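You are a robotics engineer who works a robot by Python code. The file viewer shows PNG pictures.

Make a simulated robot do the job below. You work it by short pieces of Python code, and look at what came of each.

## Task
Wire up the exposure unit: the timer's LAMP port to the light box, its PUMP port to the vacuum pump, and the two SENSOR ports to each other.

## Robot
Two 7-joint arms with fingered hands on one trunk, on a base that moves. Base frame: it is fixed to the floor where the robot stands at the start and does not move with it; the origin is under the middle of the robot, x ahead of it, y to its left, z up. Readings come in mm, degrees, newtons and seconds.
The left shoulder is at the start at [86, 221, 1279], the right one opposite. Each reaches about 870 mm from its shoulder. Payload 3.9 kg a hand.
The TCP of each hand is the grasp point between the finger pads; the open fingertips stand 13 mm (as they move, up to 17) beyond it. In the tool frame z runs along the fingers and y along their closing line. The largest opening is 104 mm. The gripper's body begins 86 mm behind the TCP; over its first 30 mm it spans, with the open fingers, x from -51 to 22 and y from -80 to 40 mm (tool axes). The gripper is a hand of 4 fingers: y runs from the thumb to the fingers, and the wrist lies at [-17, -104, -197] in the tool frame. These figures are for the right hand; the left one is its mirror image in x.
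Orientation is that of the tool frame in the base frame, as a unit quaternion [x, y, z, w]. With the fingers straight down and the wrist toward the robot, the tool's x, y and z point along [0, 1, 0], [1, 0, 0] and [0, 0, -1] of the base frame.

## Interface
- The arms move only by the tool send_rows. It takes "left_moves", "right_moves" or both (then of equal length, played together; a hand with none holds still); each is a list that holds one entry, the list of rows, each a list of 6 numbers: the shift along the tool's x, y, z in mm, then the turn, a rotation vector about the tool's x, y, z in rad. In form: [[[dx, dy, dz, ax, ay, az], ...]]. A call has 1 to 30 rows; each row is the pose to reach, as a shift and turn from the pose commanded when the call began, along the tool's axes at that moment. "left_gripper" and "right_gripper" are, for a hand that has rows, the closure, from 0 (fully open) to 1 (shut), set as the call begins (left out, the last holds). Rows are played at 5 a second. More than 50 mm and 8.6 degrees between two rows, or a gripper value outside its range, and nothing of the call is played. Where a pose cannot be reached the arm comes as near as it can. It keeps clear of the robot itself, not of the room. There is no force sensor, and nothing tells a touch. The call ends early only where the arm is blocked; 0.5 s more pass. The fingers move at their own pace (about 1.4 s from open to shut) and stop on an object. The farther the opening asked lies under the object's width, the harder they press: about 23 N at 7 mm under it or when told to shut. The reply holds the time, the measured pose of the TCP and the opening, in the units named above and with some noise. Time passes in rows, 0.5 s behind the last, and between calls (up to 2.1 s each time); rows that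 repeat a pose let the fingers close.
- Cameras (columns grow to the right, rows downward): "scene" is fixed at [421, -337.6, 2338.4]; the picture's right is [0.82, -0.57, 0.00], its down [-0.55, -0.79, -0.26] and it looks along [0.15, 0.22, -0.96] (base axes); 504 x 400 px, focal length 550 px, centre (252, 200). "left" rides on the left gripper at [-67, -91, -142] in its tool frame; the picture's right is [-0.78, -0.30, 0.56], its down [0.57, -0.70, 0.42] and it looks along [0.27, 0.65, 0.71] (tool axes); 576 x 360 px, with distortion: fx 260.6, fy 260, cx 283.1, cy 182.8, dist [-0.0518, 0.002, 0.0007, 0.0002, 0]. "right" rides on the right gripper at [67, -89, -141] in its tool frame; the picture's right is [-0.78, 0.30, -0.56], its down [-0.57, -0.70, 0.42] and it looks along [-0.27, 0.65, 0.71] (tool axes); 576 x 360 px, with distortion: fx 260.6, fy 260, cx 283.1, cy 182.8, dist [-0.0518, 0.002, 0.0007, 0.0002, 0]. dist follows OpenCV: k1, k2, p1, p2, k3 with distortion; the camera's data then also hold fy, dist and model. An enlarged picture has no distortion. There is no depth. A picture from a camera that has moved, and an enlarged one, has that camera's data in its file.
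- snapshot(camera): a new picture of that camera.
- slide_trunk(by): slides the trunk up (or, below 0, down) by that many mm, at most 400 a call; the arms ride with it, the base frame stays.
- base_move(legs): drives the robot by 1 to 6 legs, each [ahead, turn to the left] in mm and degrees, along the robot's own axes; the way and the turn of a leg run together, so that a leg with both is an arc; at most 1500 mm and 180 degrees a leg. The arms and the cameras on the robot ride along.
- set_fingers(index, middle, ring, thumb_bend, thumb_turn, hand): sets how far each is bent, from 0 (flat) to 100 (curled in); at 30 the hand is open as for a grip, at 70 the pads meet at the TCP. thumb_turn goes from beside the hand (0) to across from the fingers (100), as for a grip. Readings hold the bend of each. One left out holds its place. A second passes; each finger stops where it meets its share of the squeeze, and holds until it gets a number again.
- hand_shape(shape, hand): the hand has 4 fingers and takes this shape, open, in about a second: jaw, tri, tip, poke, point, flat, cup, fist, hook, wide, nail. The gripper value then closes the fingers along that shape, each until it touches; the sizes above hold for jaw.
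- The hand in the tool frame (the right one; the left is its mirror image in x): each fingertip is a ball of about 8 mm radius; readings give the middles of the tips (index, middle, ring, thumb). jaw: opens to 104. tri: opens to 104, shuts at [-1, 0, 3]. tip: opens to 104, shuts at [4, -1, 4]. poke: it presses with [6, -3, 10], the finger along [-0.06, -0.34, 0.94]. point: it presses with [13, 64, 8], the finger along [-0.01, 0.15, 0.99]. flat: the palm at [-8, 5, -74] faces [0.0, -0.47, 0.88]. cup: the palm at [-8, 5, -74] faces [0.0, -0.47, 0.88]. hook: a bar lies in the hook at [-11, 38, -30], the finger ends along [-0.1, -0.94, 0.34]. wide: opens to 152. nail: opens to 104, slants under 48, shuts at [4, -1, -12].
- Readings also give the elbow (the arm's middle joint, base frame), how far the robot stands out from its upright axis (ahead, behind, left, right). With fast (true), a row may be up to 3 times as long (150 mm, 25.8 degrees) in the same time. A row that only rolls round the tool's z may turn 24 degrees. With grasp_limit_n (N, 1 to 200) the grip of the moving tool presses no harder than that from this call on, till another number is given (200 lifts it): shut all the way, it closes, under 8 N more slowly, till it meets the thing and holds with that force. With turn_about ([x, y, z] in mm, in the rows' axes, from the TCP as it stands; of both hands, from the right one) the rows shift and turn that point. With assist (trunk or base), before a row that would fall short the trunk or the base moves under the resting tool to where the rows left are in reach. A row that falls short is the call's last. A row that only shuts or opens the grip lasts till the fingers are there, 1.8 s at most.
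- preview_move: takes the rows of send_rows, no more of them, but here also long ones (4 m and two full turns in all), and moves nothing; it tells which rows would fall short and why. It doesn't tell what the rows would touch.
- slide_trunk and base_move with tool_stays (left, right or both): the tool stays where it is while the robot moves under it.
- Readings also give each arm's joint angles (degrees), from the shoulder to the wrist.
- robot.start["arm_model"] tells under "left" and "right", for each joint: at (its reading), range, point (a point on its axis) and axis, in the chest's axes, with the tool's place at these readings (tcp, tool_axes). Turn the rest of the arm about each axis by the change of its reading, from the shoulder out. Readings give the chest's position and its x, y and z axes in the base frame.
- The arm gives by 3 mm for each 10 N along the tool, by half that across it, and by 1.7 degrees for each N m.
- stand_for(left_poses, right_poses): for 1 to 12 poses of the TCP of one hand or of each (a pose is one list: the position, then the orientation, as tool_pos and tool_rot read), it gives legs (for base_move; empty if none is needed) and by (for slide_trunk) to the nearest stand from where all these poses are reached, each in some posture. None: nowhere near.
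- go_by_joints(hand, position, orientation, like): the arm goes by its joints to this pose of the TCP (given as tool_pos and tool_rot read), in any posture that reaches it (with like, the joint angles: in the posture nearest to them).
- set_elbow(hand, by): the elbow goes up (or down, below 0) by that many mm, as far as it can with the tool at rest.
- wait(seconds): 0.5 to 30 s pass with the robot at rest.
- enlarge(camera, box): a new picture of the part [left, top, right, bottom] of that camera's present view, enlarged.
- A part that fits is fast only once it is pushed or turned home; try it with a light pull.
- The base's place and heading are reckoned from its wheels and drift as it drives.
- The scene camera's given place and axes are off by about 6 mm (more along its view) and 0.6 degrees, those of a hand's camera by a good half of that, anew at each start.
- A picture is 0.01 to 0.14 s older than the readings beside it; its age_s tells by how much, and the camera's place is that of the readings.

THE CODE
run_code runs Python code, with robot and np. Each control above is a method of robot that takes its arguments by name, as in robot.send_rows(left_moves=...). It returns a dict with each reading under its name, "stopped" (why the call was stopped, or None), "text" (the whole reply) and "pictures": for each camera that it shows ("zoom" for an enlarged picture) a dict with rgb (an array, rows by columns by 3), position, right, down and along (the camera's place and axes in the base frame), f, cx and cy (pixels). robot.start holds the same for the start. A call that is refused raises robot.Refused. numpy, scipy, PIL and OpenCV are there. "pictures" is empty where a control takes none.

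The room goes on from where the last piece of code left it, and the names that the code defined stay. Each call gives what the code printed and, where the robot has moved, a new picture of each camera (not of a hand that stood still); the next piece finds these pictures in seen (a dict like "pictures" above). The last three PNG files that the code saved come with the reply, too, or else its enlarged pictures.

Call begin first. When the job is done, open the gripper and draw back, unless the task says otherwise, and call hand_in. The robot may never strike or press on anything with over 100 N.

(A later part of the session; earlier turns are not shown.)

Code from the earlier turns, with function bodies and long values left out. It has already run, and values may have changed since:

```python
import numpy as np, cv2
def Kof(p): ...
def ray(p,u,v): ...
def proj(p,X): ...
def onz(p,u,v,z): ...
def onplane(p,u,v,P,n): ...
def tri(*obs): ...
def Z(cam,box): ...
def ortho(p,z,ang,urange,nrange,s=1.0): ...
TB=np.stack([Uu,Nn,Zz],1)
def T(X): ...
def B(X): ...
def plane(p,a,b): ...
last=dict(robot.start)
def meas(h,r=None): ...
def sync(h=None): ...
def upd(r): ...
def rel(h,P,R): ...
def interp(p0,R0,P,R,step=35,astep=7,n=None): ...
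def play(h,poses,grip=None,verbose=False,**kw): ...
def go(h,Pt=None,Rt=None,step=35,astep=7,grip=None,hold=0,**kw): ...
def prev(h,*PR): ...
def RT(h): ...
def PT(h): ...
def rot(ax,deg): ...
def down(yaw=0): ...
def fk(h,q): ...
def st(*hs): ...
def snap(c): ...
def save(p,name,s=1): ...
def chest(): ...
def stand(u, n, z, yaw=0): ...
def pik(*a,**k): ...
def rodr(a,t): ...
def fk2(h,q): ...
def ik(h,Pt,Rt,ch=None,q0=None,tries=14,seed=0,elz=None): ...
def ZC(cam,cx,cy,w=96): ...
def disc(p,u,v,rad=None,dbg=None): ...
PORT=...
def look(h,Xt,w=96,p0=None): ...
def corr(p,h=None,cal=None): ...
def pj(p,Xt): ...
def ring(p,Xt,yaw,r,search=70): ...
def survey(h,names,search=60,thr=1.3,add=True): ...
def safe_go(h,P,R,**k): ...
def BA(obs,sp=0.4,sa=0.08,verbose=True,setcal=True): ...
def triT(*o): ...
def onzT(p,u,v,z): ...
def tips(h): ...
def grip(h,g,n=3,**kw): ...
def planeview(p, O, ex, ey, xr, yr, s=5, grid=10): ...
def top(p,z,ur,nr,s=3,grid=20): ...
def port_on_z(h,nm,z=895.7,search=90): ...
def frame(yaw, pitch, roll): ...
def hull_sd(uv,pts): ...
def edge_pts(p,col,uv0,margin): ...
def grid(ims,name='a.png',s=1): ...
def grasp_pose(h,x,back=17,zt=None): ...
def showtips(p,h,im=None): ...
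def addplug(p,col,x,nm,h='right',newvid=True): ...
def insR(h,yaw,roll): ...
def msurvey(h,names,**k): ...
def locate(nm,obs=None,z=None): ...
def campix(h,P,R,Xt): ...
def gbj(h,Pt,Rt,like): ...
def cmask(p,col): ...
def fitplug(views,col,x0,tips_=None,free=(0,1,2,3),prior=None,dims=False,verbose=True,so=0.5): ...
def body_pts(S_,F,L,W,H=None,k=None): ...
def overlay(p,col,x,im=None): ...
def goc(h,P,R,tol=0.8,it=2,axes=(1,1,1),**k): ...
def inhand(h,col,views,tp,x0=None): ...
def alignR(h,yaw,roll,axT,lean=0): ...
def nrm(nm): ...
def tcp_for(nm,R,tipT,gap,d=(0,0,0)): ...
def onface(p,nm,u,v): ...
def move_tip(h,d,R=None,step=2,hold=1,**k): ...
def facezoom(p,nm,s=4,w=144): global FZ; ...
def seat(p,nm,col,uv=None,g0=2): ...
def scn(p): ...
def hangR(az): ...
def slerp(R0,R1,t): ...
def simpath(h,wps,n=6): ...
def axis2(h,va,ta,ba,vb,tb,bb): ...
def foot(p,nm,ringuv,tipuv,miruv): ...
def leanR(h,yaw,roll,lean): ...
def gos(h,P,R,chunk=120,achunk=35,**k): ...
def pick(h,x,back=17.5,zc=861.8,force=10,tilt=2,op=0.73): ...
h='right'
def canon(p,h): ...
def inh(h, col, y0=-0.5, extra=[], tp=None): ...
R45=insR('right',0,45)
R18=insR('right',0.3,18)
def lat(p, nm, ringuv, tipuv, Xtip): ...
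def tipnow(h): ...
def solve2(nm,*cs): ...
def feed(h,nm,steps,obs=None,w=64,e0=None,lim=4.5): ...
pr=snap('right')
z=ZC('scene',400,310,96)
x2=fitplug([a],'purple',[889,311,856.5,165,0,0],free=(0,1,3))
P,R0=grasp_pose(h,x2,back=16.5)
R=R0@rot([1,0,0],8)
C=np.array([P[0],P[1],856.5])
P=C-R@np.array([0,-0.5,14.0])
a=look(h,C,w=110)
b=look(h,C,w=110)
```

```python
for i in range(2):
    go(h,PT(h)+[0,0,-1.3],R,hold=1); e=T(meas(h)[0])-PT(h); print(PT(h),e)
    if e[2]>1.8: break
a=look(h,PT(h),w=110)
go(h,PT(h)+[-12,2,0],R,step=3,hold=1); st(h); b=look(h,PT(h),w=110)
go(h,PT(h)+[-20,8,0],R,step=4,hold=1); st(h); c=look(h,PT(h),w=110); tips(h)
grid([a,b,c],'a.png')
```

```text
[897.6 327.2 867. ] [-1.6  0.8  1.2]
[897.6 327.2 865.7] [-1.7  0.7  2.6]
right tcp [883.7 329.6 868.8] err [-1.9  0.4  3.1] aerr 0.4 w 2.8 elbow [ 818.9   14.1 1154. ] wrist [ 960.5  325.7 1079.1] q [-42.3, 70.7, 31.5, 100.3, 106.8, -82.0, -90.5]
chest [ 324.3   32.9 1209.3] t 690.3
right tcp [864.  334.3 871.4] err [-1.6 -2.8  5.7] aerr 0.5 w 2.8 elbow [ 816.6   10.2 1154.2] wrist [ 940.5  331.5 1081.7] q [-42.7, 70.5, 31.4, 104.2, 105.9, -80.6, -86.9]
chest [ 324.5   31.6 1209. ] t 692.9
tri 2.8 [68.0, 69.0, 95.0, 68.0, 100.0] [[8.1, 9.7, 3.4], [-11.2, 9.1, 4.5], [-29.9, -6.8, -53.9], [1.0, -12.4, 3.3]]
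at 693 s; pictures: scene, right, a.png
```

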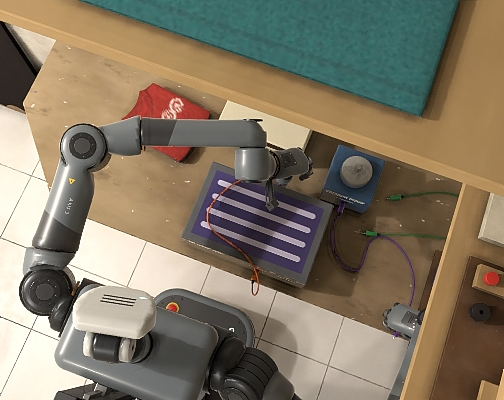

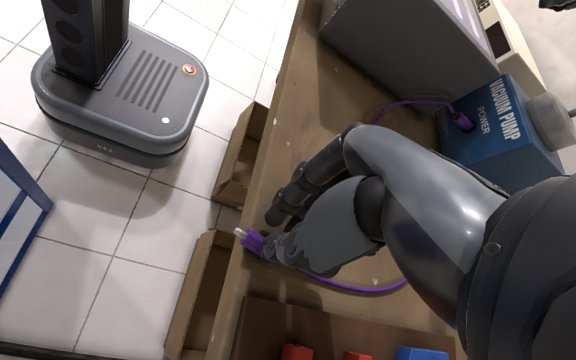

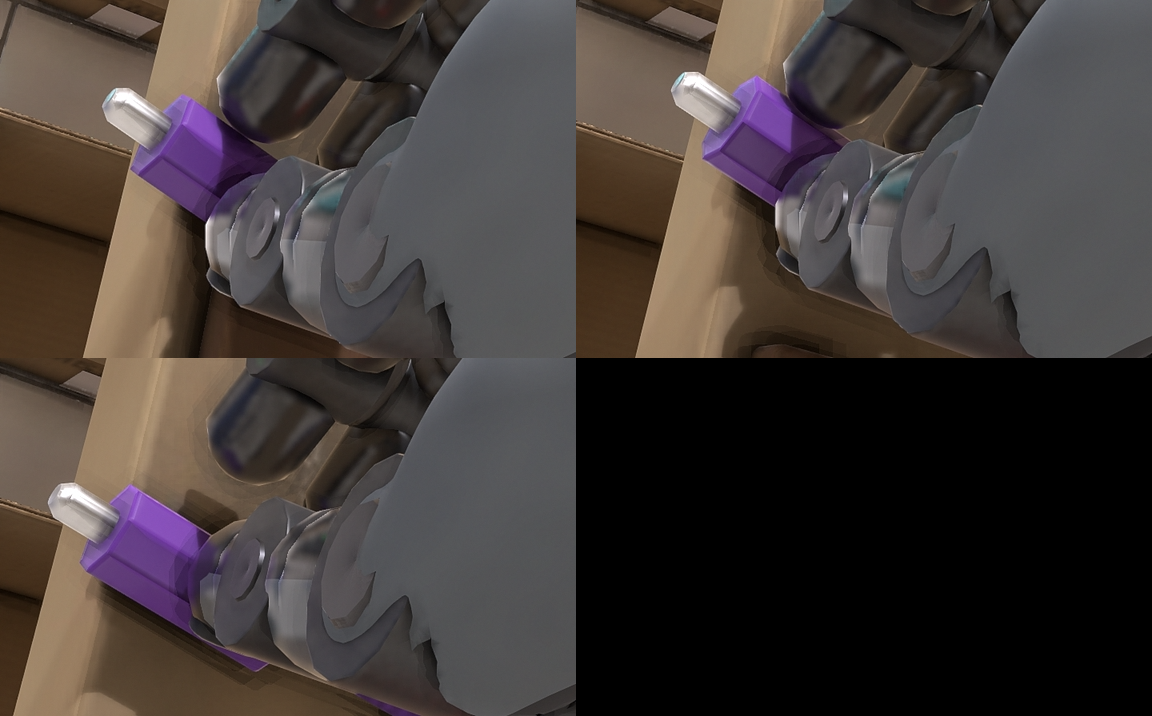

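```python
def rel_plug(h,col,x0,w=110,z=856.5):
    P_,R_=meas(h); p=look(h,T(P_)+[0,0,-8],w=w); x0=np.array(x0,float); x0[2]=z
    x=fitplug([p],col,x0,free=(0,1,3),verbose=False); Rt=TB.T@R_; s=Rt.T@(x[:3]-T(P_)); a=Rt.T@frame(x[3],0,0)[:,0]
    print('plug',x[:4],'tool shoulder',s,'at x=0',s-a*s[0]/a[0],'axis',np.round(a,2).tolist()); return x,overlay(p,col,x)
x2,i0=rel_plug(h,'purple',[868,313,856.5,165,0,0])
R1=R0@rot([1,0,0],3)
go(h,PT(h)+[9,-4,1.5],R1,step=2,astep=2,hold=1); st(h); x2,i1=rel_plug(h,'purple',x2+[3,0,0,0,0,0,0,0,0,0,0][:len(x2)])
grid([i0,i1],'a.png'); tips(h)
```

```text
plug [869.5 314.1 856.5 167.1] tool shoulder [18.3 -8.  16.2] at x=0 [ 0.  -7.6 16.2] axis [1.0, -0.02, 0.0]
right tcp [872.  333.1 871.9] err [-2.6 -0.1  4.7] aerr 0.6 w 1.0 elbow [ 817.4   16.1 1147.2] wrist [ 965.3  325.8 1074.2] q [-40.2, 69.3, 31.4, 98.6, 110.2, -84.4, -91.7]
chest [ 323.7   33.3 1209.3] t 694.8
plug [872.3 314.1 856.5 167.2] tool shoulder [18.4 -3.9 15.6] at x=0 [ 0.  -3.6 15.6] axis [1.0, -0.02, -0.0]
tri 1.0 [68.0, 69.0, 95.0, 70.0, 100.0] [[8.1, 9.7, 3.4], [-11.2, 9.1, 4.5], [-29.9, -6.8, -53.9], [0.0, -8.6, 3.5]]
at 695 s; pictures: scene, right, a.png
```

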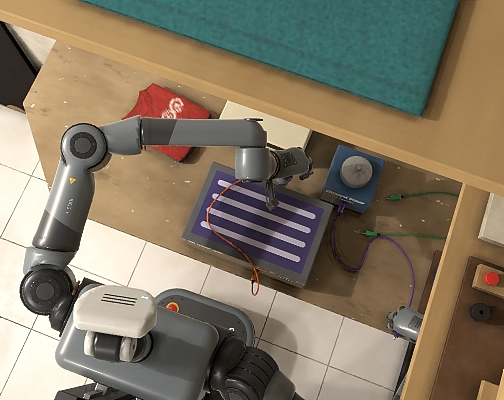

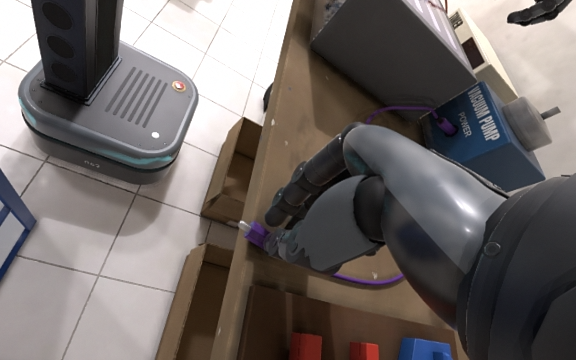

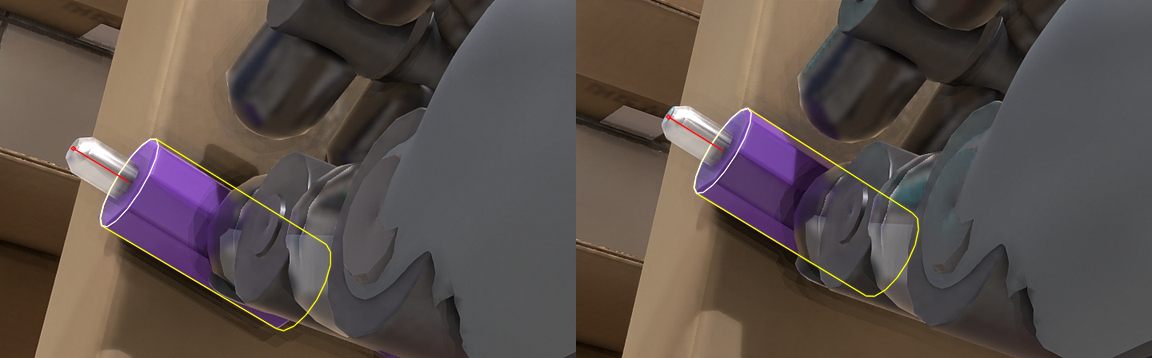

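```python
R1=R0@rot([1,0,0],1.5)
go(h,PT(h)+[5.5,-1.8,0],R1,step=2,astep=2,hold=1); st(h); x2,i0=rel_plug(h,'purple',x2)
go(h,PT(h)*[1,1,0]+[0,0,864.2],R1,step=1,hold=2,grip=0.9); st(h); tips(h); x2,i1=rel_plug(h,'purple',x2)
grid([i0,i1],'a.png')
```

```text
right tcp [877.4 330.1 867.4] err [-2.7 -1.3  0.2] aerr 0.5 w 5.9 elbow [ 815.7   20.6 1145.1] wrist [ 978.9  323.6 1068. ] q [-38.6, 69.0, 30.7, 95.6, 111.6, -86.1, -93.7]
chest [ 325.5   34.2 1209.2] t 696.1
plug [873.4 314.2 856.5 161.6] tool shoulder [16.4  0.4 11. ] at x=0 [ 0.  -0.8 10.9] axis [1.0, 0.08, 0.0]
right tcp [879.5 330.5 864.3] err [-0.7 -0.8  0.1] aerr 0.4 w 10.0 elbow [ 816.1   20.9 1142.2] wrist [ 978.7  324.1 1064. ] q [-38.1, 68.9, 29.9, 95.3, 111.2, -85.8, -94.0]
chest [ 325.5   34.2 1209.2] t 697.3
tri 10.0 [66.0, 67.0, 95.0, 66.0, 100.0] [[7.1, 12.9, 4.7], [-10.3, 11.4, 2.8], [-29.9, -6.8, -53.9], [0.0, -14.9, 2.4]]
plug [874.1 312.7 856.5 164.7] tool shoulder [18.6  1.1  7.9] at x=0 [0.  0.7 7.8] axis [1.0, 0.02, 0.0]
at 697 s; pictures: scene, right, a.png
```

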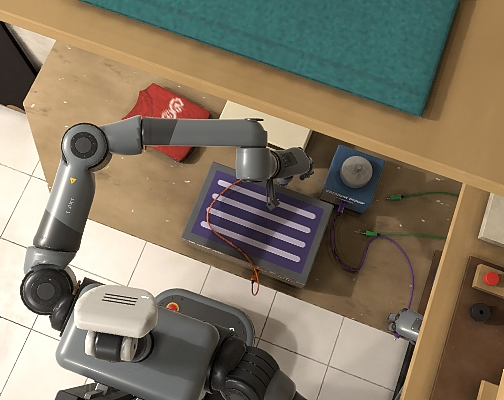

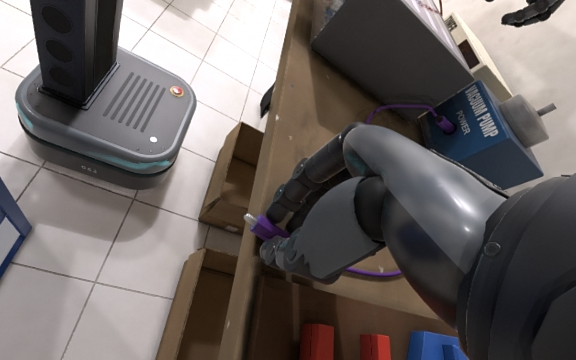

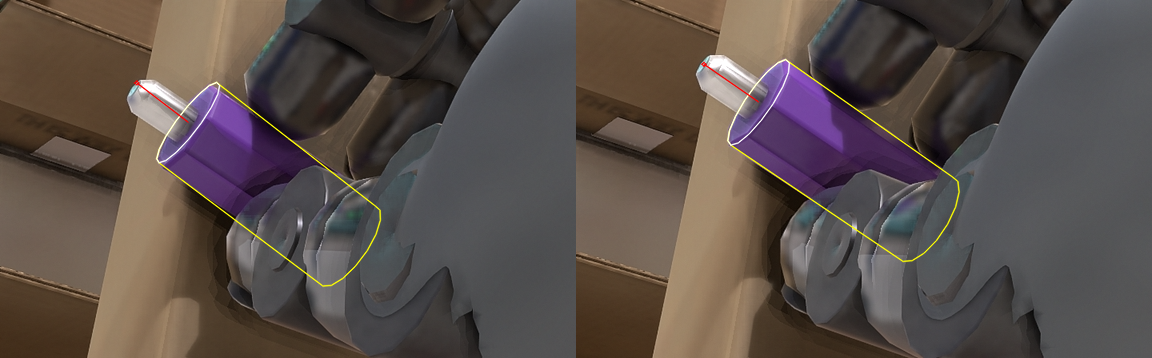

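```python
go(h,PT(h)*[1,1,0]+[-0.5,-1.5,861.2],R1,step=1,hold=1,grip=0.86); st(h); x2,i0=rel_plug(h,'purple',x2)
grip(h,1.0,n=5,grasp_limit_n=9); st(h); tips(h)
go(h,PT(h)+[-2,2,14],R1,step=5,hold=1); st(h); tips(h)
tipT,axT,ims=inh(h,'purple'); grid([i0]+ims,'a.png')
```

```text
right tcp [877.6 329.5 863.5] err [-2.  -0.3  2.3] aerr 0.5 w 14.2 elbow [ 818.    21.  1138.1] wrist [ 978.4  323.4 1062.7] q [-38.1, 68.7, 29.8, 95.3, 111.1, -85.8, -94.2]
chest [ 325.3   34.2 1209.3] t 698.7
plug [873.8 313.5 856.5 164.6] tool shoulder [16.5  0.   7.1] at x=0 [ 0.  -0.4  7. ] axis [1.0, 0.03, 0.0]
right tcp [877.2 329.4 863.5] err [-2.4 -0.5  2.3] aerr 0.4 w 8.9 elbow [ 818.    21.  1138.1] wrist [ 978.3  322.8 1062.2] q [-38.2, 68.7, 29.8, 95.3, 111.2, -85.8, -94.1]
chest [ 325.1   34.1 1209.2] t 700.1
tri 8.9 [67.0, 67.0, 100.0, 67.0, 100.0] [[7.6, 12.7, 3.6], [-10.6, 11.9, 4.2], [-30.5, -7.3, -60.7], [-0.4, -13.1, 2.9]]
right tcp [875.9 331.  875.9] err [-1.7 -0.8  0.7] aerr 0.5 w 8.6 elbow [ 814.1   15.2 1145.5] wrist [ 975.9  324.4 1076.1] q [-39.3, 68.9, 32.2, 96.9, 111.6, -86.6, -92.7]
chest [ 325.6   34.2 1209.2] t 701.0
tri 8.6 [67.0, 67.0, 100.0, 67.0, 100.0] [[7.6, 12.7, 3.6], [-10.6, 11.9, 4.2], [-30.4, -4.7, -64.6], [-0.4, -13.1, 2.9]]
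shoulder [17.6 -0.5  3.1] axis [0.996, -0.003, -0.087] at x=0 [ 0.  -0.5  4.7] yaw/pitch [0.2 5. ]
at 701 s; pictures: scene, right, a.png
```

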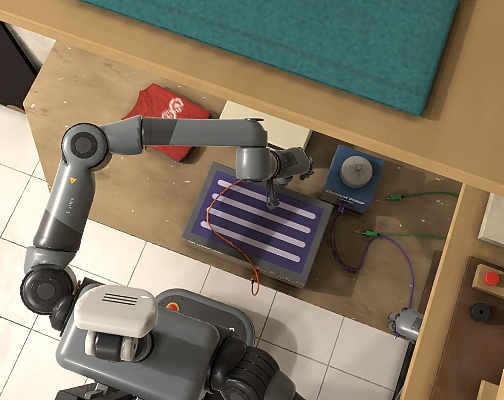

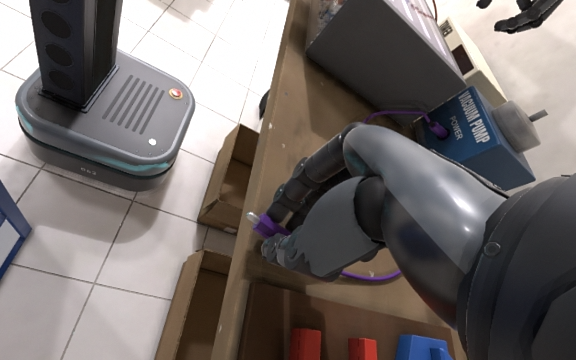

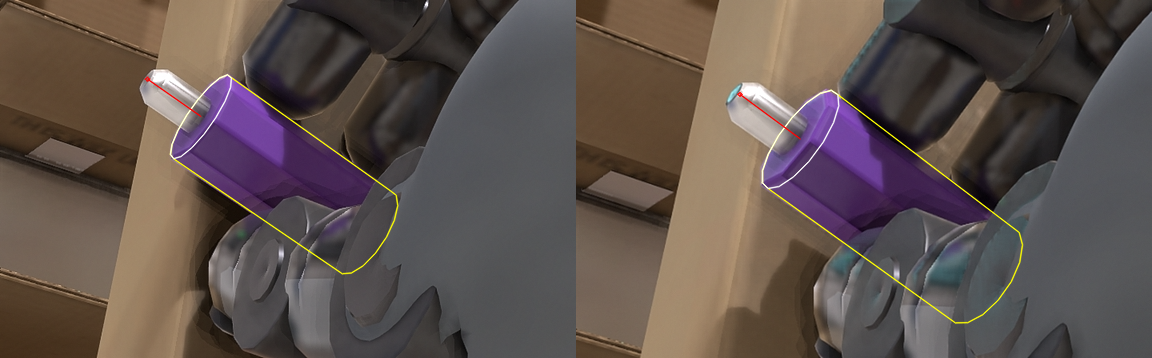

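```python
W=[([835,365,915],down(62)),([780,440,960],down(25)),([740,495,985],down(-20)),([720,510,990],slerp(down(-20),R45,0.5)),([660,525,1005],R45)]
simpath(h,W)
gos(h,*W[0],step=15,astep=5); s0=ZC('scene',385,255,130)
gos(h,*W[1],step=15,astep=5); s1=ZC('scene',385,255,130); tips(h)
grid([s0,s1],'a.png',1)
```

```text
[835 365 915] m 27 [-34.  58.  39. 109. 103. -88. -70.] elbow [ 796.    7. 1096.] wrist [ 935.  331. 1112.]
[780 440 960] m 17 [-28.  51.  36. 127.  77. -76. -19.] elbow [ 780.   18. 1060.] wrist [ 839.  352. 1157.]
[740 495 985] m 9 [-25.  68.  17. 135.  43. -74.  52.] elbow [ 817.   61. 1114.] wrist [ 720.  391. 1182.]
[720 510 990] m 20 [-17.  98.  10. 124.  79. -73.  92.] elbow [ 834.  127. 1250.] wrist [ 728.  461. 1208.]
[ 660  525 1005] m 26 [ 35. 102. -38. 118. 106. -77. 120.] elbow [ 825.  174. 1274.] wrist [ 725.  508. 1218.]
right tcp [832.  365.3 915.5] err [-3.   0.3  0.5] aerr 0.4 w 8.6 elbow [ 812.5    1.9 1150. ] wrist [ 931.   330.7 1113.1] q [-43.4, 67.2, 38.6, 108.3, 111.6, -78.0, -72.8]
chest [ 324.8   34.1 1211.9] t 702.5
right tcp [777.3 440.3 960.7] err [-2.7  0.3  0.7] aerr 0.2 w 8.6 elbow [ 817.5    0.9 1162.8] wrist [ 834.8  352.2 1156.9] q [-47.2, 69.8, 39.9, 126.5, 89.2, -55.2, -16.6]
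chest [ 324.6   34.9 1208.1] t 704.8
tri 8.6 [67.0, 67.0, 100.0, 67.0, 100.0] [[7.6, 12.7, 3.6], [-10.6, 11.9, 4.2], [-30.4, -4.7, -64.6], [-0.4, -13.1, 2.9]]
at 705 s; pictures: scene, right, a.png
```

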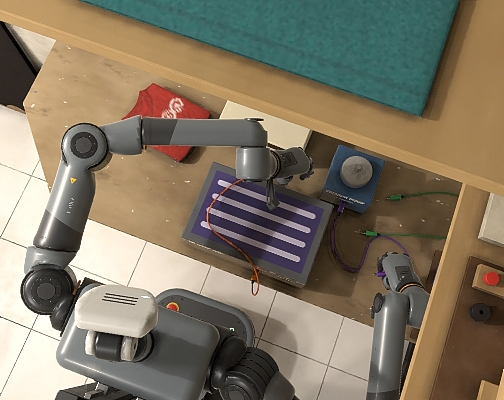

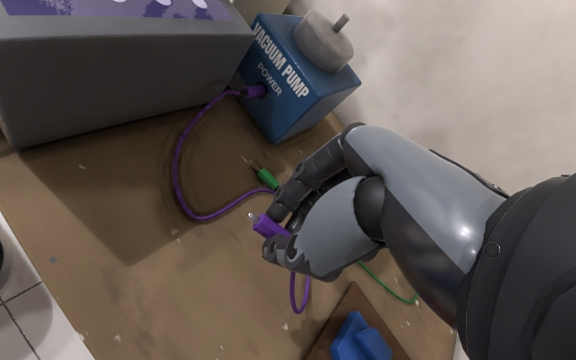

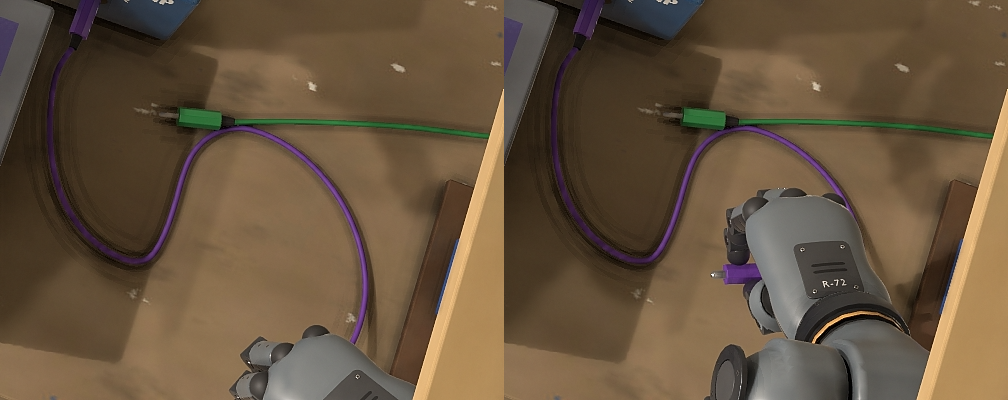

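```python
gos('left',[410,555,1020],down(-48))
for w_ in W[2:]: gos(h,*w_,step=18,astep=5)
gos(h,[615,522,995],R45,step=15); 
e=T(last['right_elbow']); print(e)
if e[2]<1190: upd(robot.set_elbow(hand='right',by=float(1200-e[2])))
gos(h,[603,520,987],R18,step=10,astep=4,hold=1); tips(h)
b=look('left',PT(h)+[0,5,-5],w=96)
P,R=meas(h); a=look(h,T(P+R@np.array([8,0,3])),w=96)
save(a,'a.png',2); save(b,'b.png',2)
```

```text
left tcp [ 409.6  554.6 1018.3] err [-0.4 -0.4 -1.7] aerr 0.2 w 26.0 elbow [   5.8  384.7 1278.4] wrist [ 320.6  496.1 1215.2] q [93.1, 44.6, -84.0, 94.5, -95.0, 46.5, -155.2]
chest [ 324.9   34.8 1208.2] t 706.6
right tcp [736.5 493.9 985.1] err [-3.5 -1.1  0.1] aerr 0.3 w 5.9 elbow [ 831.8   58.1 1182.3] wrist [ 717.2  390.  1181.8] q [-36.4, 80.8, 23.2, 135.3, 46.7, -64.3, 61.1]
chest [ 324.7   35.  1208.2] t 709.6
elbow [ 834.7  125.  1236.1]
right tcp [717.2 509.3 990.3] err [-2.8 -0.7  0.3] aerr 0.3 w 7.5 elbow [ 835.1  122.6 1190.8] wrist [ 724.5  460.1 1206.5] q [-10.4, 87.2, 8.2, 125.1, 72.5, -82.5, 89.8]
chest [ 324.6   34.6 1205.6] t 713.7
right tcp [ 656.7  525.  1003.6] err [-3.3 -0.  -1.4] aerr 0.4 w 7.4 elbow [ 829.2  170.8 1172.8] wrist [ 720.   508.1 1216.7] q [11.2, 81.9, -4.3, 117.5, 92.6, -95.0, 123.6]
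chest [ 324.9   35.1 1205.6] t 716.8
right tcp [612.  520.9 994.5] err [-3.  -1.1 -0.5] aerr 0.2 w 7.4 elbow [ 823.4  188.3 1162.1] wrist [ 676.9  504.6 1206.8] q [14.8, 79.1, -9.1, 122.3, 90.4, -94.6, 130.3]
chest [ 324.8   35.  1205.6] t 718.0
[ 823.4  188.3 1162.1]
right tcp [599.8 518.5 987.5] err [-3.2 -1.5  0.5] aerr 0.3 w 5.8 elbow [ 805.2  247.4 1185.9] wrist [ 560.5  500.9 1205.5] q [40.9, 78.8, -40.5, 129.3, 74.7, -108.0, 146.9]
chest [ 325.2   34.2 1206.2] t 721.1
tri 5.8 [66.0, 67.0, 100.0, 68.0, 100.0] [[8.5, 11.8, 4.2], [-11.2, 11.4, 3.4], [-30.4, -4.7, -64.6], [-0.4, -12.8, 2.4]]
at 721 s; pictures: scene, right, left, a.png, b.png
```

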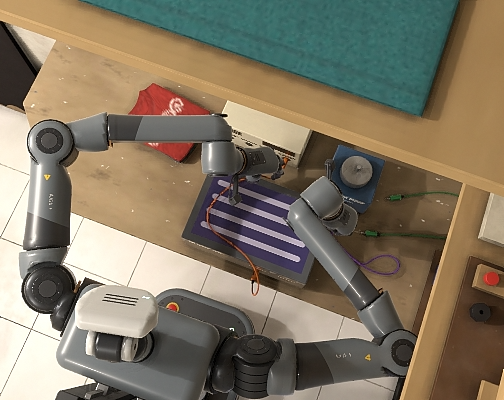

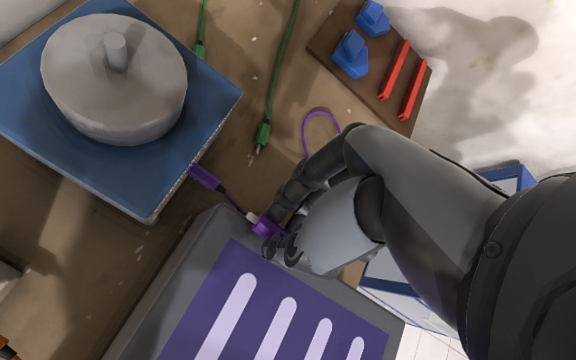

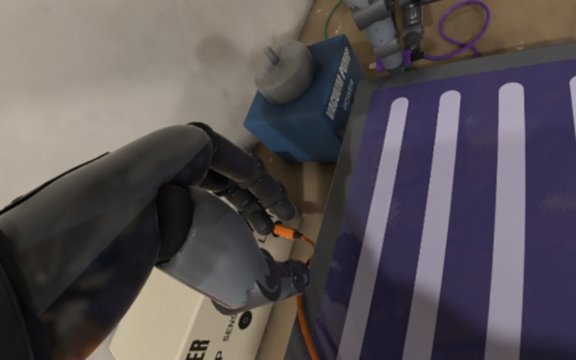

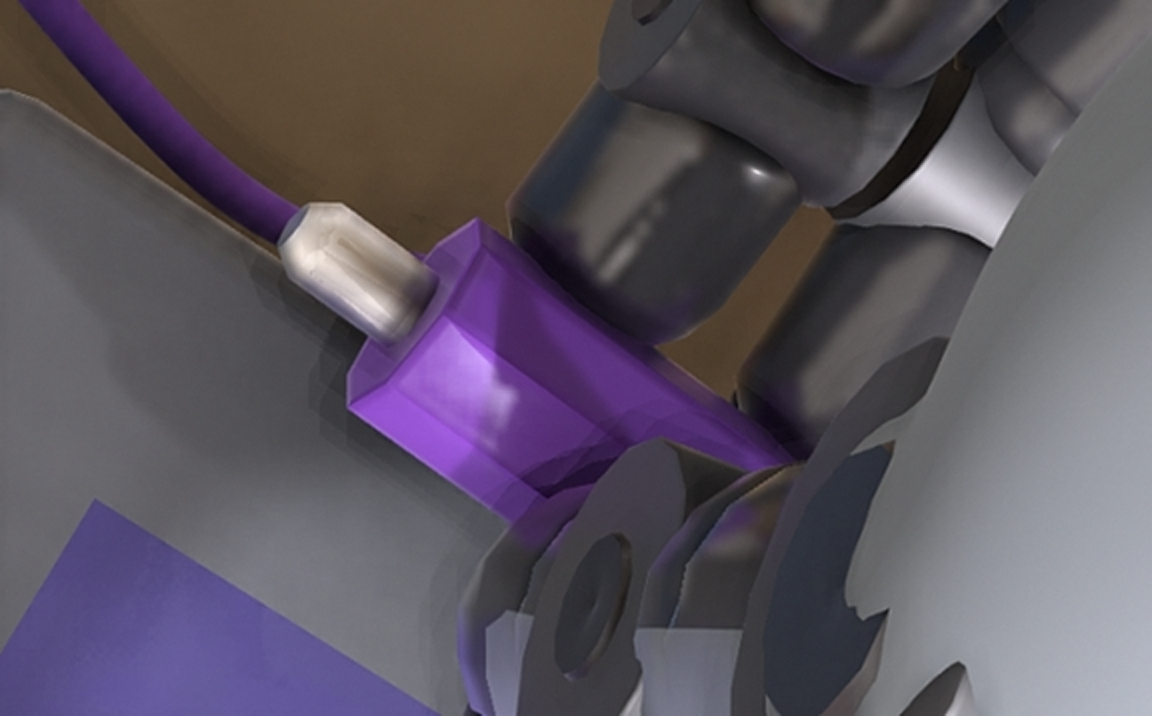

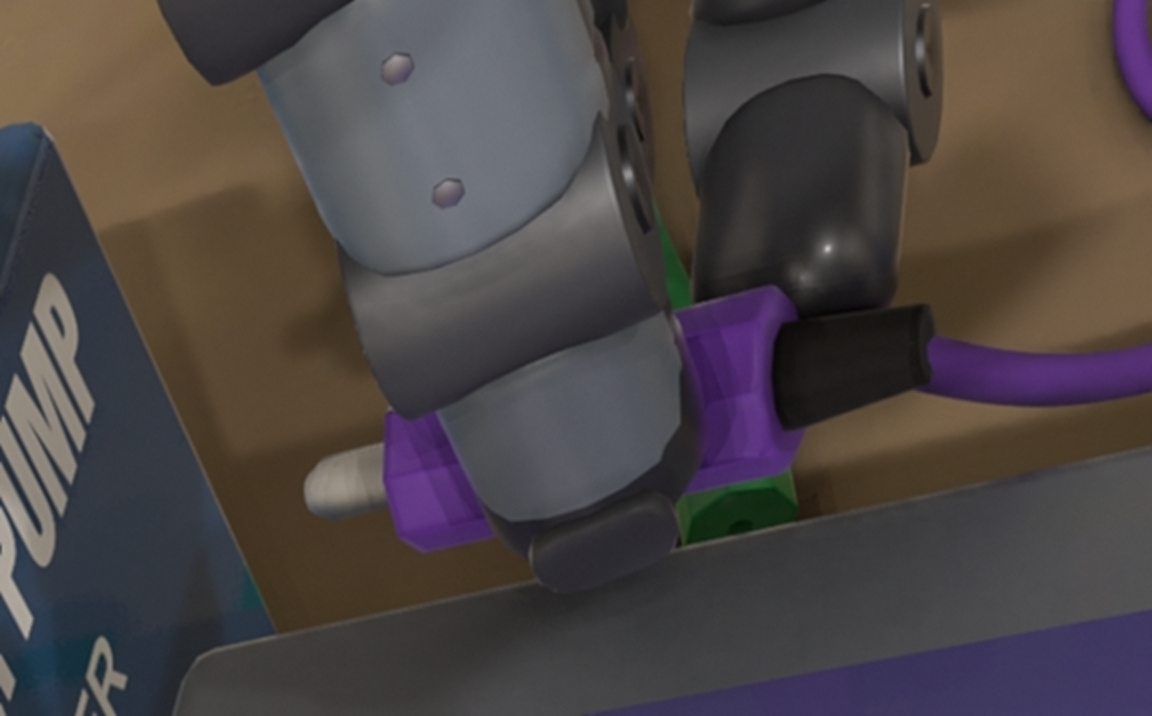

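```python
tipT,axT=axis2(h,a,(294/2,226/2),(405/2,310/2),b,(306/2,492/2),(388/2,478/2))
P,R=meas(h); ctr=T(P+R@(tipT-24.2*axT)); print('ctr',ctr)
go(h,PT(h)+[592-ctr[0],0,-3],R18,step=3,hold=1); st(h)
for i in range(7):
    go(h,PT(h)+[0,0,-1.5],R18,hold=1); e=T(meas(h)[0])-PT(h); print(PT(h),e,T(meas(h)[0]))
    if e[2]>1.6 and PT(h)[2]<980: break
b=look('left',PT(h)+[0,5,-5],w=96)
P,R=meas(h); a=look(h,T(P+R@np.array([8,0,3])),w=96); tips(h)
grid([a,b],'a.png')
```

```text
tip [596.4 545.1 981.6] [0.6 0.6] axis [0.042, 0.998, 0.056] cond 0.55 | tool tip [26.6 -1.4  6.7] axis [0.998, 0.027, -0.065]
ctr [595.4 520.9 980.3]
right tcp [596.9 519.9 983.2] err [-2.7 -0.1 -0.8] aerr 0.3 w 5.8 elbow [ 801.7  250.5 1195.9] wrist [ 558.5  501.8 1202.8] q [41.7, 78.6, -43.7, 129.0, 73.5, -106.1, 147.6]
chest [ 326.    34.1 1217. ] t 721.9
[599.6 520.  982.5] [-2.4 -3.  -1.6] [597.2 517.  980.9]
[599.6 520.  981. ] [-2.2 -1.1 -0.9] [597.5 518.9 980.1]
[599.6 520.  979.5] [-2.5 -1.2 -0.1] [597.1 518.8 979.4]
[599.6 520.  978. ] [-2.4 -1.6  0.1] [597.3 518.4 978.1]
[599.6 520.  976.5] [-2.2 -1.5  1.1] [597.4 518.5 977.6]
[599.6 520.  975. ] [-3.2 -0.3  2.3] [596.4 519.7 977.3]
tri 6.5 [67.0, 67.0, 100.0, 68.0, 100.0] [[7.5, 11.6, 3.5], [-10.9, 12.0, 4.6], [-30.4, -4.7, -64.6], [-0.6, -13.4, 3.4]]
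at 725 s; pictures: scene, right, a.png
```

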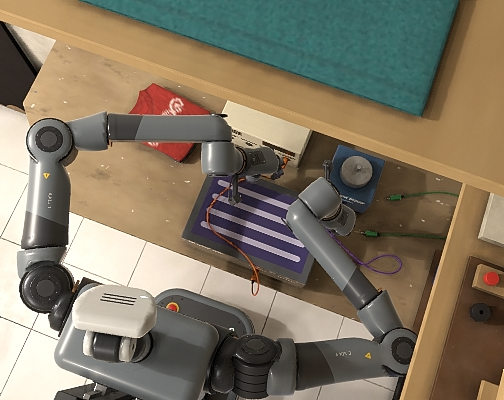

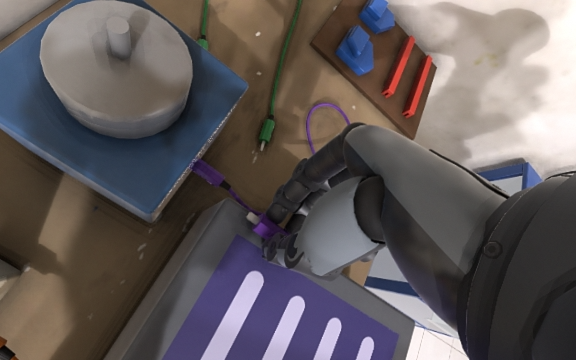

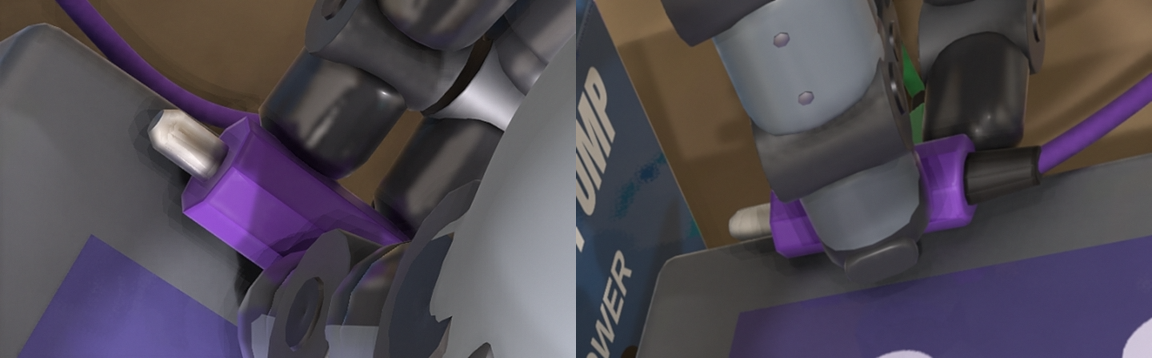

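```python
go(h,[598.8,520.7,975],R18,hold=2,grip=0.85); st(h)
go(h,[598.3,520.7,973.8],R18,hold=1); st(h); tips(h)
b=look('left',PT(h)+[0,5,-5],w=96)
P,R=meas(h); a=look(h,T(P+R@np.array([8,0,3])),w=96)
grid([a,b],'a.png')
```

```text
right tcp [596.3 519.4 975.7] err [-2.5 -1.3  0.7] aerr 0.3 w 13.5 elbow [ 803.9  253.  1190.4] wrist [ 557.8  502.5 1193.4] q [41.1, 78.0, -44.5, 128.7, 72.2, -105.5, 147.8]
chest [ 325.8   34.4 1216.2] t 726.4
right tcp [594.1 520.4 973.8] err [-4.2 -0.3  0. ] aerr 0.3 w 13.7 elbow [ 804.   249.9 1191.5] wrist [ 556.6  502.6 1192.7] q [41.1, 77.8, -44.6, 128.7, 72.0, -105.5, 147.9]
chest [ 325.7   34.5 1216.2] t 727.1
tri 13.7 [63.0, 64.0, 100.0, 65.0, 100.0] [[7.8, 15.6, 4.1], [-10.3, 15.8, 3.9], [-29.9, -6.6, -60.8], [-1.1, -17.1, 3.9]]
at 727 s; pictures: scene, right, a.png
```

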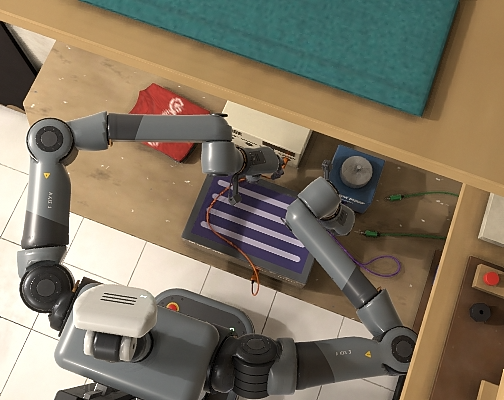

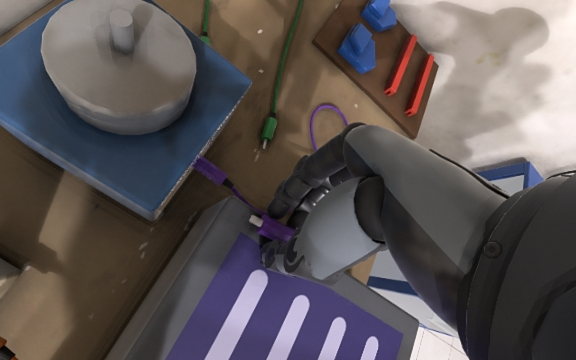

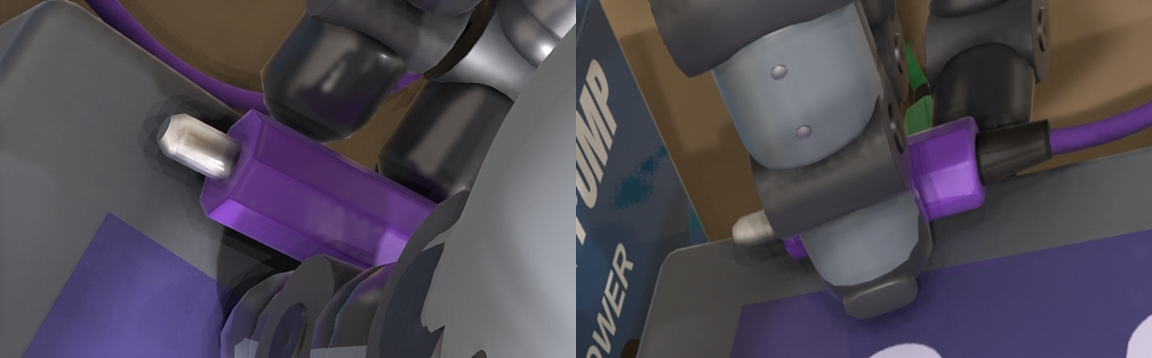

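```python
go(h,PT(h)+[0.5,-1.2,0.3],R18,hold=1)
grip(h,1.0,n=5,grasp_limit_n=5); st(h); tips(h)
grip(h,1.0,n=4,grasp_limit_n=14); st(h); tips(h)
go(h,PT(h)+[4,0,12],R18,step=4,hold=1)
go(h,PT(h)+[12,0,3],R45,step=4,astep=4,hold=1); st(h); tips(h)
gos('left',[470,560,1030],down(-45))
b0=look('left',PT(h)+[0,5,-3],w=96)
P,R=meas(h); a0=look(h,T(P+R@np.array([8,0,3])),w=96)
save(a0,'a.png',2); save(b0,'b.png',2)
```

```text
right tcp [596.1 518.9 973.1] err [-2.7 -0.6 -1. ] aerr 0.3 w 9.3 elbow [ 803.4  251.2 1190.8] wrist [ 557.1  500.7 1192.6] q [40.9, 78.1, -44.5, 129.1, 72.1, -105.4, 148.0]
chest [ 326.    34.5 1216.2] t 729.9
tri 9.3 [66.0, 66.0, 100.0, 67.0, 100.0] [[8.1, 13.1, 4.4], [-11.6, 13.0, 3.8], [-30.1, -6.2, -61.7], [-0.1, -13.4, 3.5]]
right tcp [596.  518.8 973.2] err [-2.8 -0.7 -0.9] aerr 0.3 w 9.8 elbow [ 803.4  251.2 1190.8] wrist [ 557.1  500.7 1192.5] q [40.9, 78.1, -44.5, 129.1, 72.2, -105.5, 148.0]
chest [ 326.    34.5 1216.2] t 730.8
tri 9.8 [67.0, 66.0, 100.0, 67.0, 100.0] [[7.9, 11.9, 3.7], [-11.6, 13.0, 3.8], [-30.9, -5.9, -64.0], [-1.3, -10.2, 1.4]]
right tcp [612.  518.2 989.6] err [-2.8 -1.3  0.5] aerr 0.3 w 9.9 elbow [ 826.5  183.9 1236.9] wrist [ 677.8  502.4 1202.3] q [25.1, 93.0, -27.2, 123.2, 98.1, -79.9, 129.3]
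chest [ 326.    34.3 1216.2] t 733.7
tri 9.9 [67.0, 66.0, 100.0, 67.0, 100.0] [[7.9, 11.9, 3.7], [-11.6, 13.0, 3.8], [-30.9, -5.9, -64.0], [-0.1, -11.9, 2.1]]
left tcp [ 469.   560.1 1031.4] err [-1.   0.1  1.4] aerr 0.2 w 26.0 elbow [  61.3  401.1 1286.1] wrist [ 384.6  499.1 1227.1] q [96.3, 33.2, -83.8, 85.0, -96.8, 49.3, -149.1]
chest [ 326.3   34.6 1216.2] t 734.9
at 735 s; pictures: scene, right, left, a.png, b.png
```

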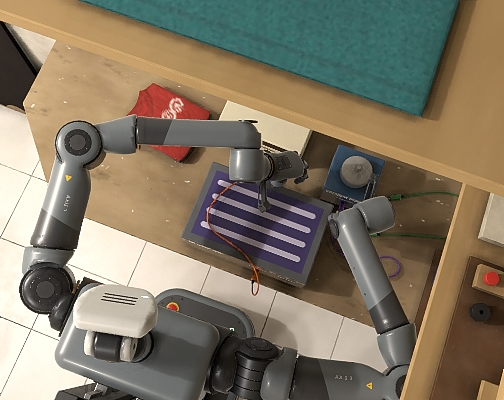

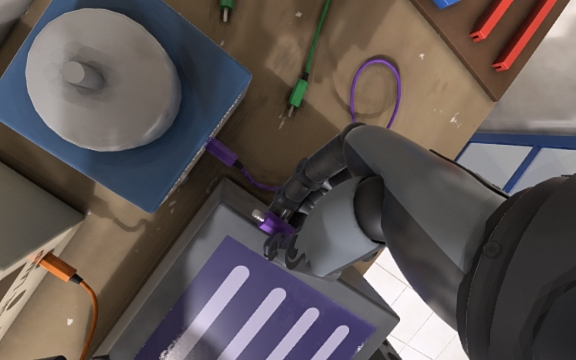

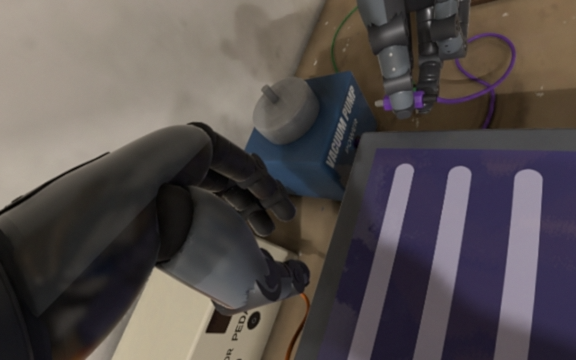

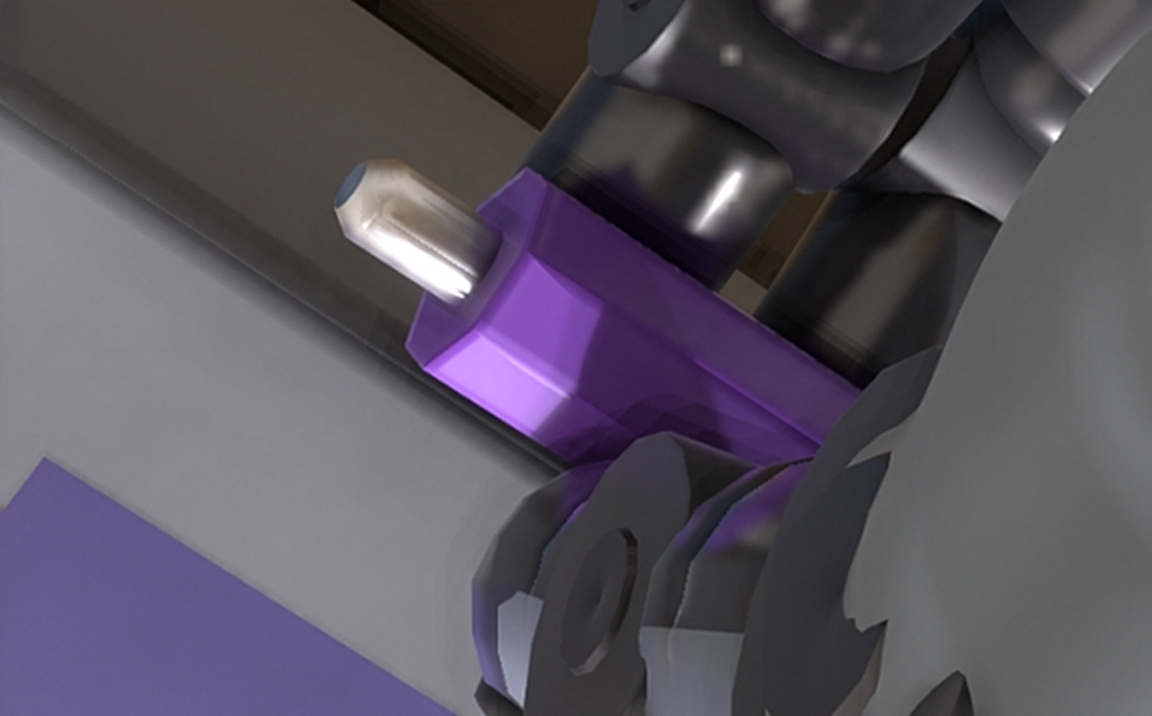

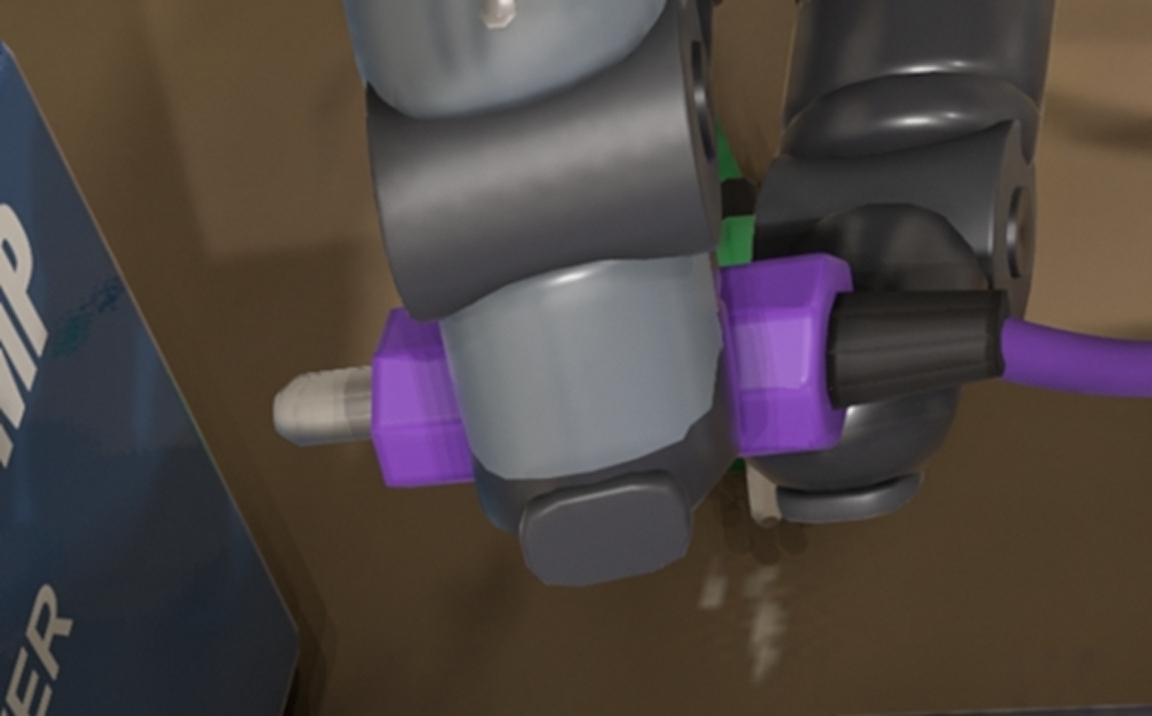

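```python
tipT,axT=axis2(h,a0,(349/2,186/2),(478/2,268/2),b0,(276/2,410/2),(372/2,403/2))
t2,a2,ims=inh(h,'purple',extra=[b0],tp=[(349/2,186/2),(276/2,410/2)]); print(t2,a2)
for roll in (35,45,55):
    Rr=insR('right',-2,roll); print(roll); pik('right',[272,645,901],Rr)
print('left obs')
for P_,R_ in [((60,590,1040),down(-70)@rot([1,0,0],-15)),((120,640,1040),down(-50)),((110,650,1040),down(-40)@rot([1,0,0],-10)),((130,660,1050),down(-30))]:
    print(P_,campix('left',P_,R_,PORT['PUMP']),campix('left',P_,R_,PORT['SENSOR'])[0]); pik('left',P_,R_)
```

```text
tip [610.9 544.4 989. ] [0.2 0.2] axis [-0.017, 0.997, 0.071] cond 0.79 | tool tip [26.  -0.6  1. ] axis [0.997, -0.059, -0.045]
shoulder [16.7 -0.3  1.1] axis [1.0, -0.016, -0.004] at x=0 [ 0.  -0.1  1.2] yaw/pitch [0.9 0.2]
[25.9 -0.5  1. ] [ 1. -0. -0.]
35
  margin 39 [ 84.  26. -88.  55. -85.  76. -42.] elbow [ 557.  420. 1209.]
  margin 6 [  50.    2.  -33.   71.   31. -109.  141.] elbow [ 499.  350. 1044.]
45
  margin 44 [ 77.  32. -82.  60. -85.  71. -45.] elbow [ 594.  413. 1188.]
  margin 15 [  91.   34. -100.   84.  103.  -58.  157.] elbow [ 584.  417. 1254.]
  margin 13 [  47.    9.  -35.   78.   41. -102.  142.] elbow [ 537.  348. 1036.]
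55
  margin 56 [ 78.  37. -88.  64. -72.  59. -51.] elbow [ 620.  408. 1195.]
  margin 49 [ 70.  35. -74.  64. -85.  66. -49.] elbow [ 623.  400. 1160.]
  margin 20 [ 43.  13. -33.  83.  48. -95. 141.] elbow [ 563.  339. 1026.]
  margin 19 [ 84.  39. -93.  87. 101. -53. 153.] elbow [ 621.  410. 1228.]
left obs
(60, 590, 1040) (array([316., 178.]), array([ -33.,  485., 1153.])) [318. 155.]
  margin 55 [ 64.  88. -79.  89. -25.  53.  94.] elbow [-165.  222. 1260.]
  margin 38 [ 25.  60.  -6. 103. 105. -77. -44.] elbow [-141.  219. 1105.]
  margin 7 [ 112.   -0.  129.   83.  -65. -108. -124.] elbow [ 192.  388. 1311.]
  margin 5 [118.   3. 142. 104. 103. 104.  33.] elbow [ 188.  381. 1338.]
(120, 640, 1040) (array([357., 152.]), array([  94.,  531., 1182.])) [366. 117.]
  margin 39 [ 48.  65. -35. 105.  85. -67.  -8.] elbow [-129.  279. 1166.]
  margin 37 [ 41.  53. -23. 105.  76. -78. -10.] elbow [-105.  284. 1113.]
  margin 32 [ 87.  77. -95.  87. -52.  44. 140.] elbow [-125.  284. 1293.]
  margin 24 [ 37.  38. -10. 104.  64. -91. -14.] elbow [ -54.  294. 1057.]
(110, 650, 1040) (array([405., 164.]), array([  89.,  520., 1164.])) [421. 128.]
  margin 35 [ 29.  39.  -8. 109.  59. -79.  -8.] elbow [ -66.  261. 1037.]
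  margin 34 [ 31.  51. -15. 110.  67. -69.  -3.] elbow [-108.  253. 1078.]
  margin 32 [ 40.  70. -33. 112.  79. -53.   3.] elbow [-149.  245. 1162.]
  margin 32 [  90.   83. -103.   94.  -45.   26.  140.] elbow [-139.  258. 1303.]
(130, 660, 1050) (array([415., 165.]), array([ 143.,  549., 1192.])) [439. 125.]
  margin 37 [ 46.  57. -32. 107.  65. -73.  16.] elbow [-109.  292. 1135.]
  margin 28 [ 39.  39. -17. 106.  52. -87.   8.] elbow [ -56.  300. 1067.]
  margin 20 [ 38.  26.  -9. 104.  41. -95.   1.] elbow [  -5.  307. 1034.]
  margin 1 [ 103.   74. -111.   89.  -61.   35.  171.] elbow [-104.  292. 1336.]
at 735 s; pictures: 1347_zoom.png
```

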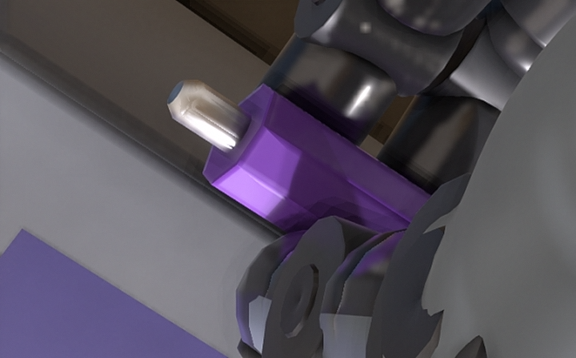

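```python
gos('left',[410,555,1020],down(-48))
RL=leanR('right',0.3,18,6.5)
e=T(last['right_elbow']); print(e)
gos(h,[601,520,986],RL,step=8,astep=4,hold=1)
goc(h,[596,520,979],RL,step=4,hold=1,axes=(1,1,0)); st(h)
go(h,PT(h)*[1,1,0]+[0,0,974.2],RL,step=1.5,hold=1); st(h)
b=look('left',PT(h)+[0,5,-5],w=96); P,R=meas(h); a=look(h,T(P+R@np.array([8,0,3])),w=96)
grip(h,0.86,n=3); go(h,PT(h)+[0,-1.2,0],RL,hold=1); st(h); tips(h)
b1=look('left',PT(h)+[0,5,-5],w=96); P,R=meas(h); a1=look(h,T(P+R@np.array([8,0,3])),w=96)
grid([a,b,a1,b1],'a.png')
```

```text
left tcp [ 409.7  556.7 1019.3] err [-0.3  1.7 -0.7] aerr 0.3 w 26.0 elbow [   2.7  384.9 1277.8] wrist [ 320.5  498.8 1215.6] q [92.0, 44.1, -83.9, 93.8, -95.6, 46.3, -155.8]
chest [ 325.4   34.5 1216.2] t 735.9
[ 826.5  183.9 1236.9]
right tcp [596.8 518.5 987.3] err [-4.2 -1.5  1.3] aerr 0.2 w 9.7 elbow [ 811.7  234.6 1198.3] wrist [ 558.   479.7 1203.1] q [38.0, 81.3, -41.5, 133.5, 69.3, -102.8, 152.2]
chest [ 325.9   34.4 1216.2] t 738.1
right tcp [595.4 519.7 980.4] err [-4.1 -1.   1.4] aerr 0.2 w 8.7 elbow [ 808.1  237.3 1196.6] wrist [ 556.6  480.8 1195.7] q [37.6, 80.5, -42.3, 133.1, 68.2, -102.4, 152.3]
chest [ 325.6   34.4 1216.2] t 740.0
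right tcp [596.9 517.9 976.9] err [-2.6 -2.8  2.7] aerr 0.3 w 9.2 elbow [ 813.3  235.5 1196.3] wrist [ 557.2  480.  1193.4] q [37.3, 80.5, -42.5, 133.1, 67.7, -102.1, 152.3]
chest [ 325.7   34.  1216.3] t 741.1
right tcp [595.9 518.1 977.2] err [-3.6 -1.4  3. ] aerr 0.2 w 13.0 elbow [ 809.4  235.7 1193.4] wrist [ 555.   478.4 1193.1] q [37.2, 80.6, -42.5, 133.2, 67.7, -102.0, 152.4]
chest [ 323.5   32.9 1216.4] t 743.2
tri 13.0 [66.0, 69.0, 100.0, 66.0, 100.0] [[7.9, 13.2, 4.2], [-11.5, 12.5, 0.4], [-30.9, -5.9, -64.0], [-0.3, -15.8, 2.1]]
at 743 s; pictures: scene, right, left, a.png
```

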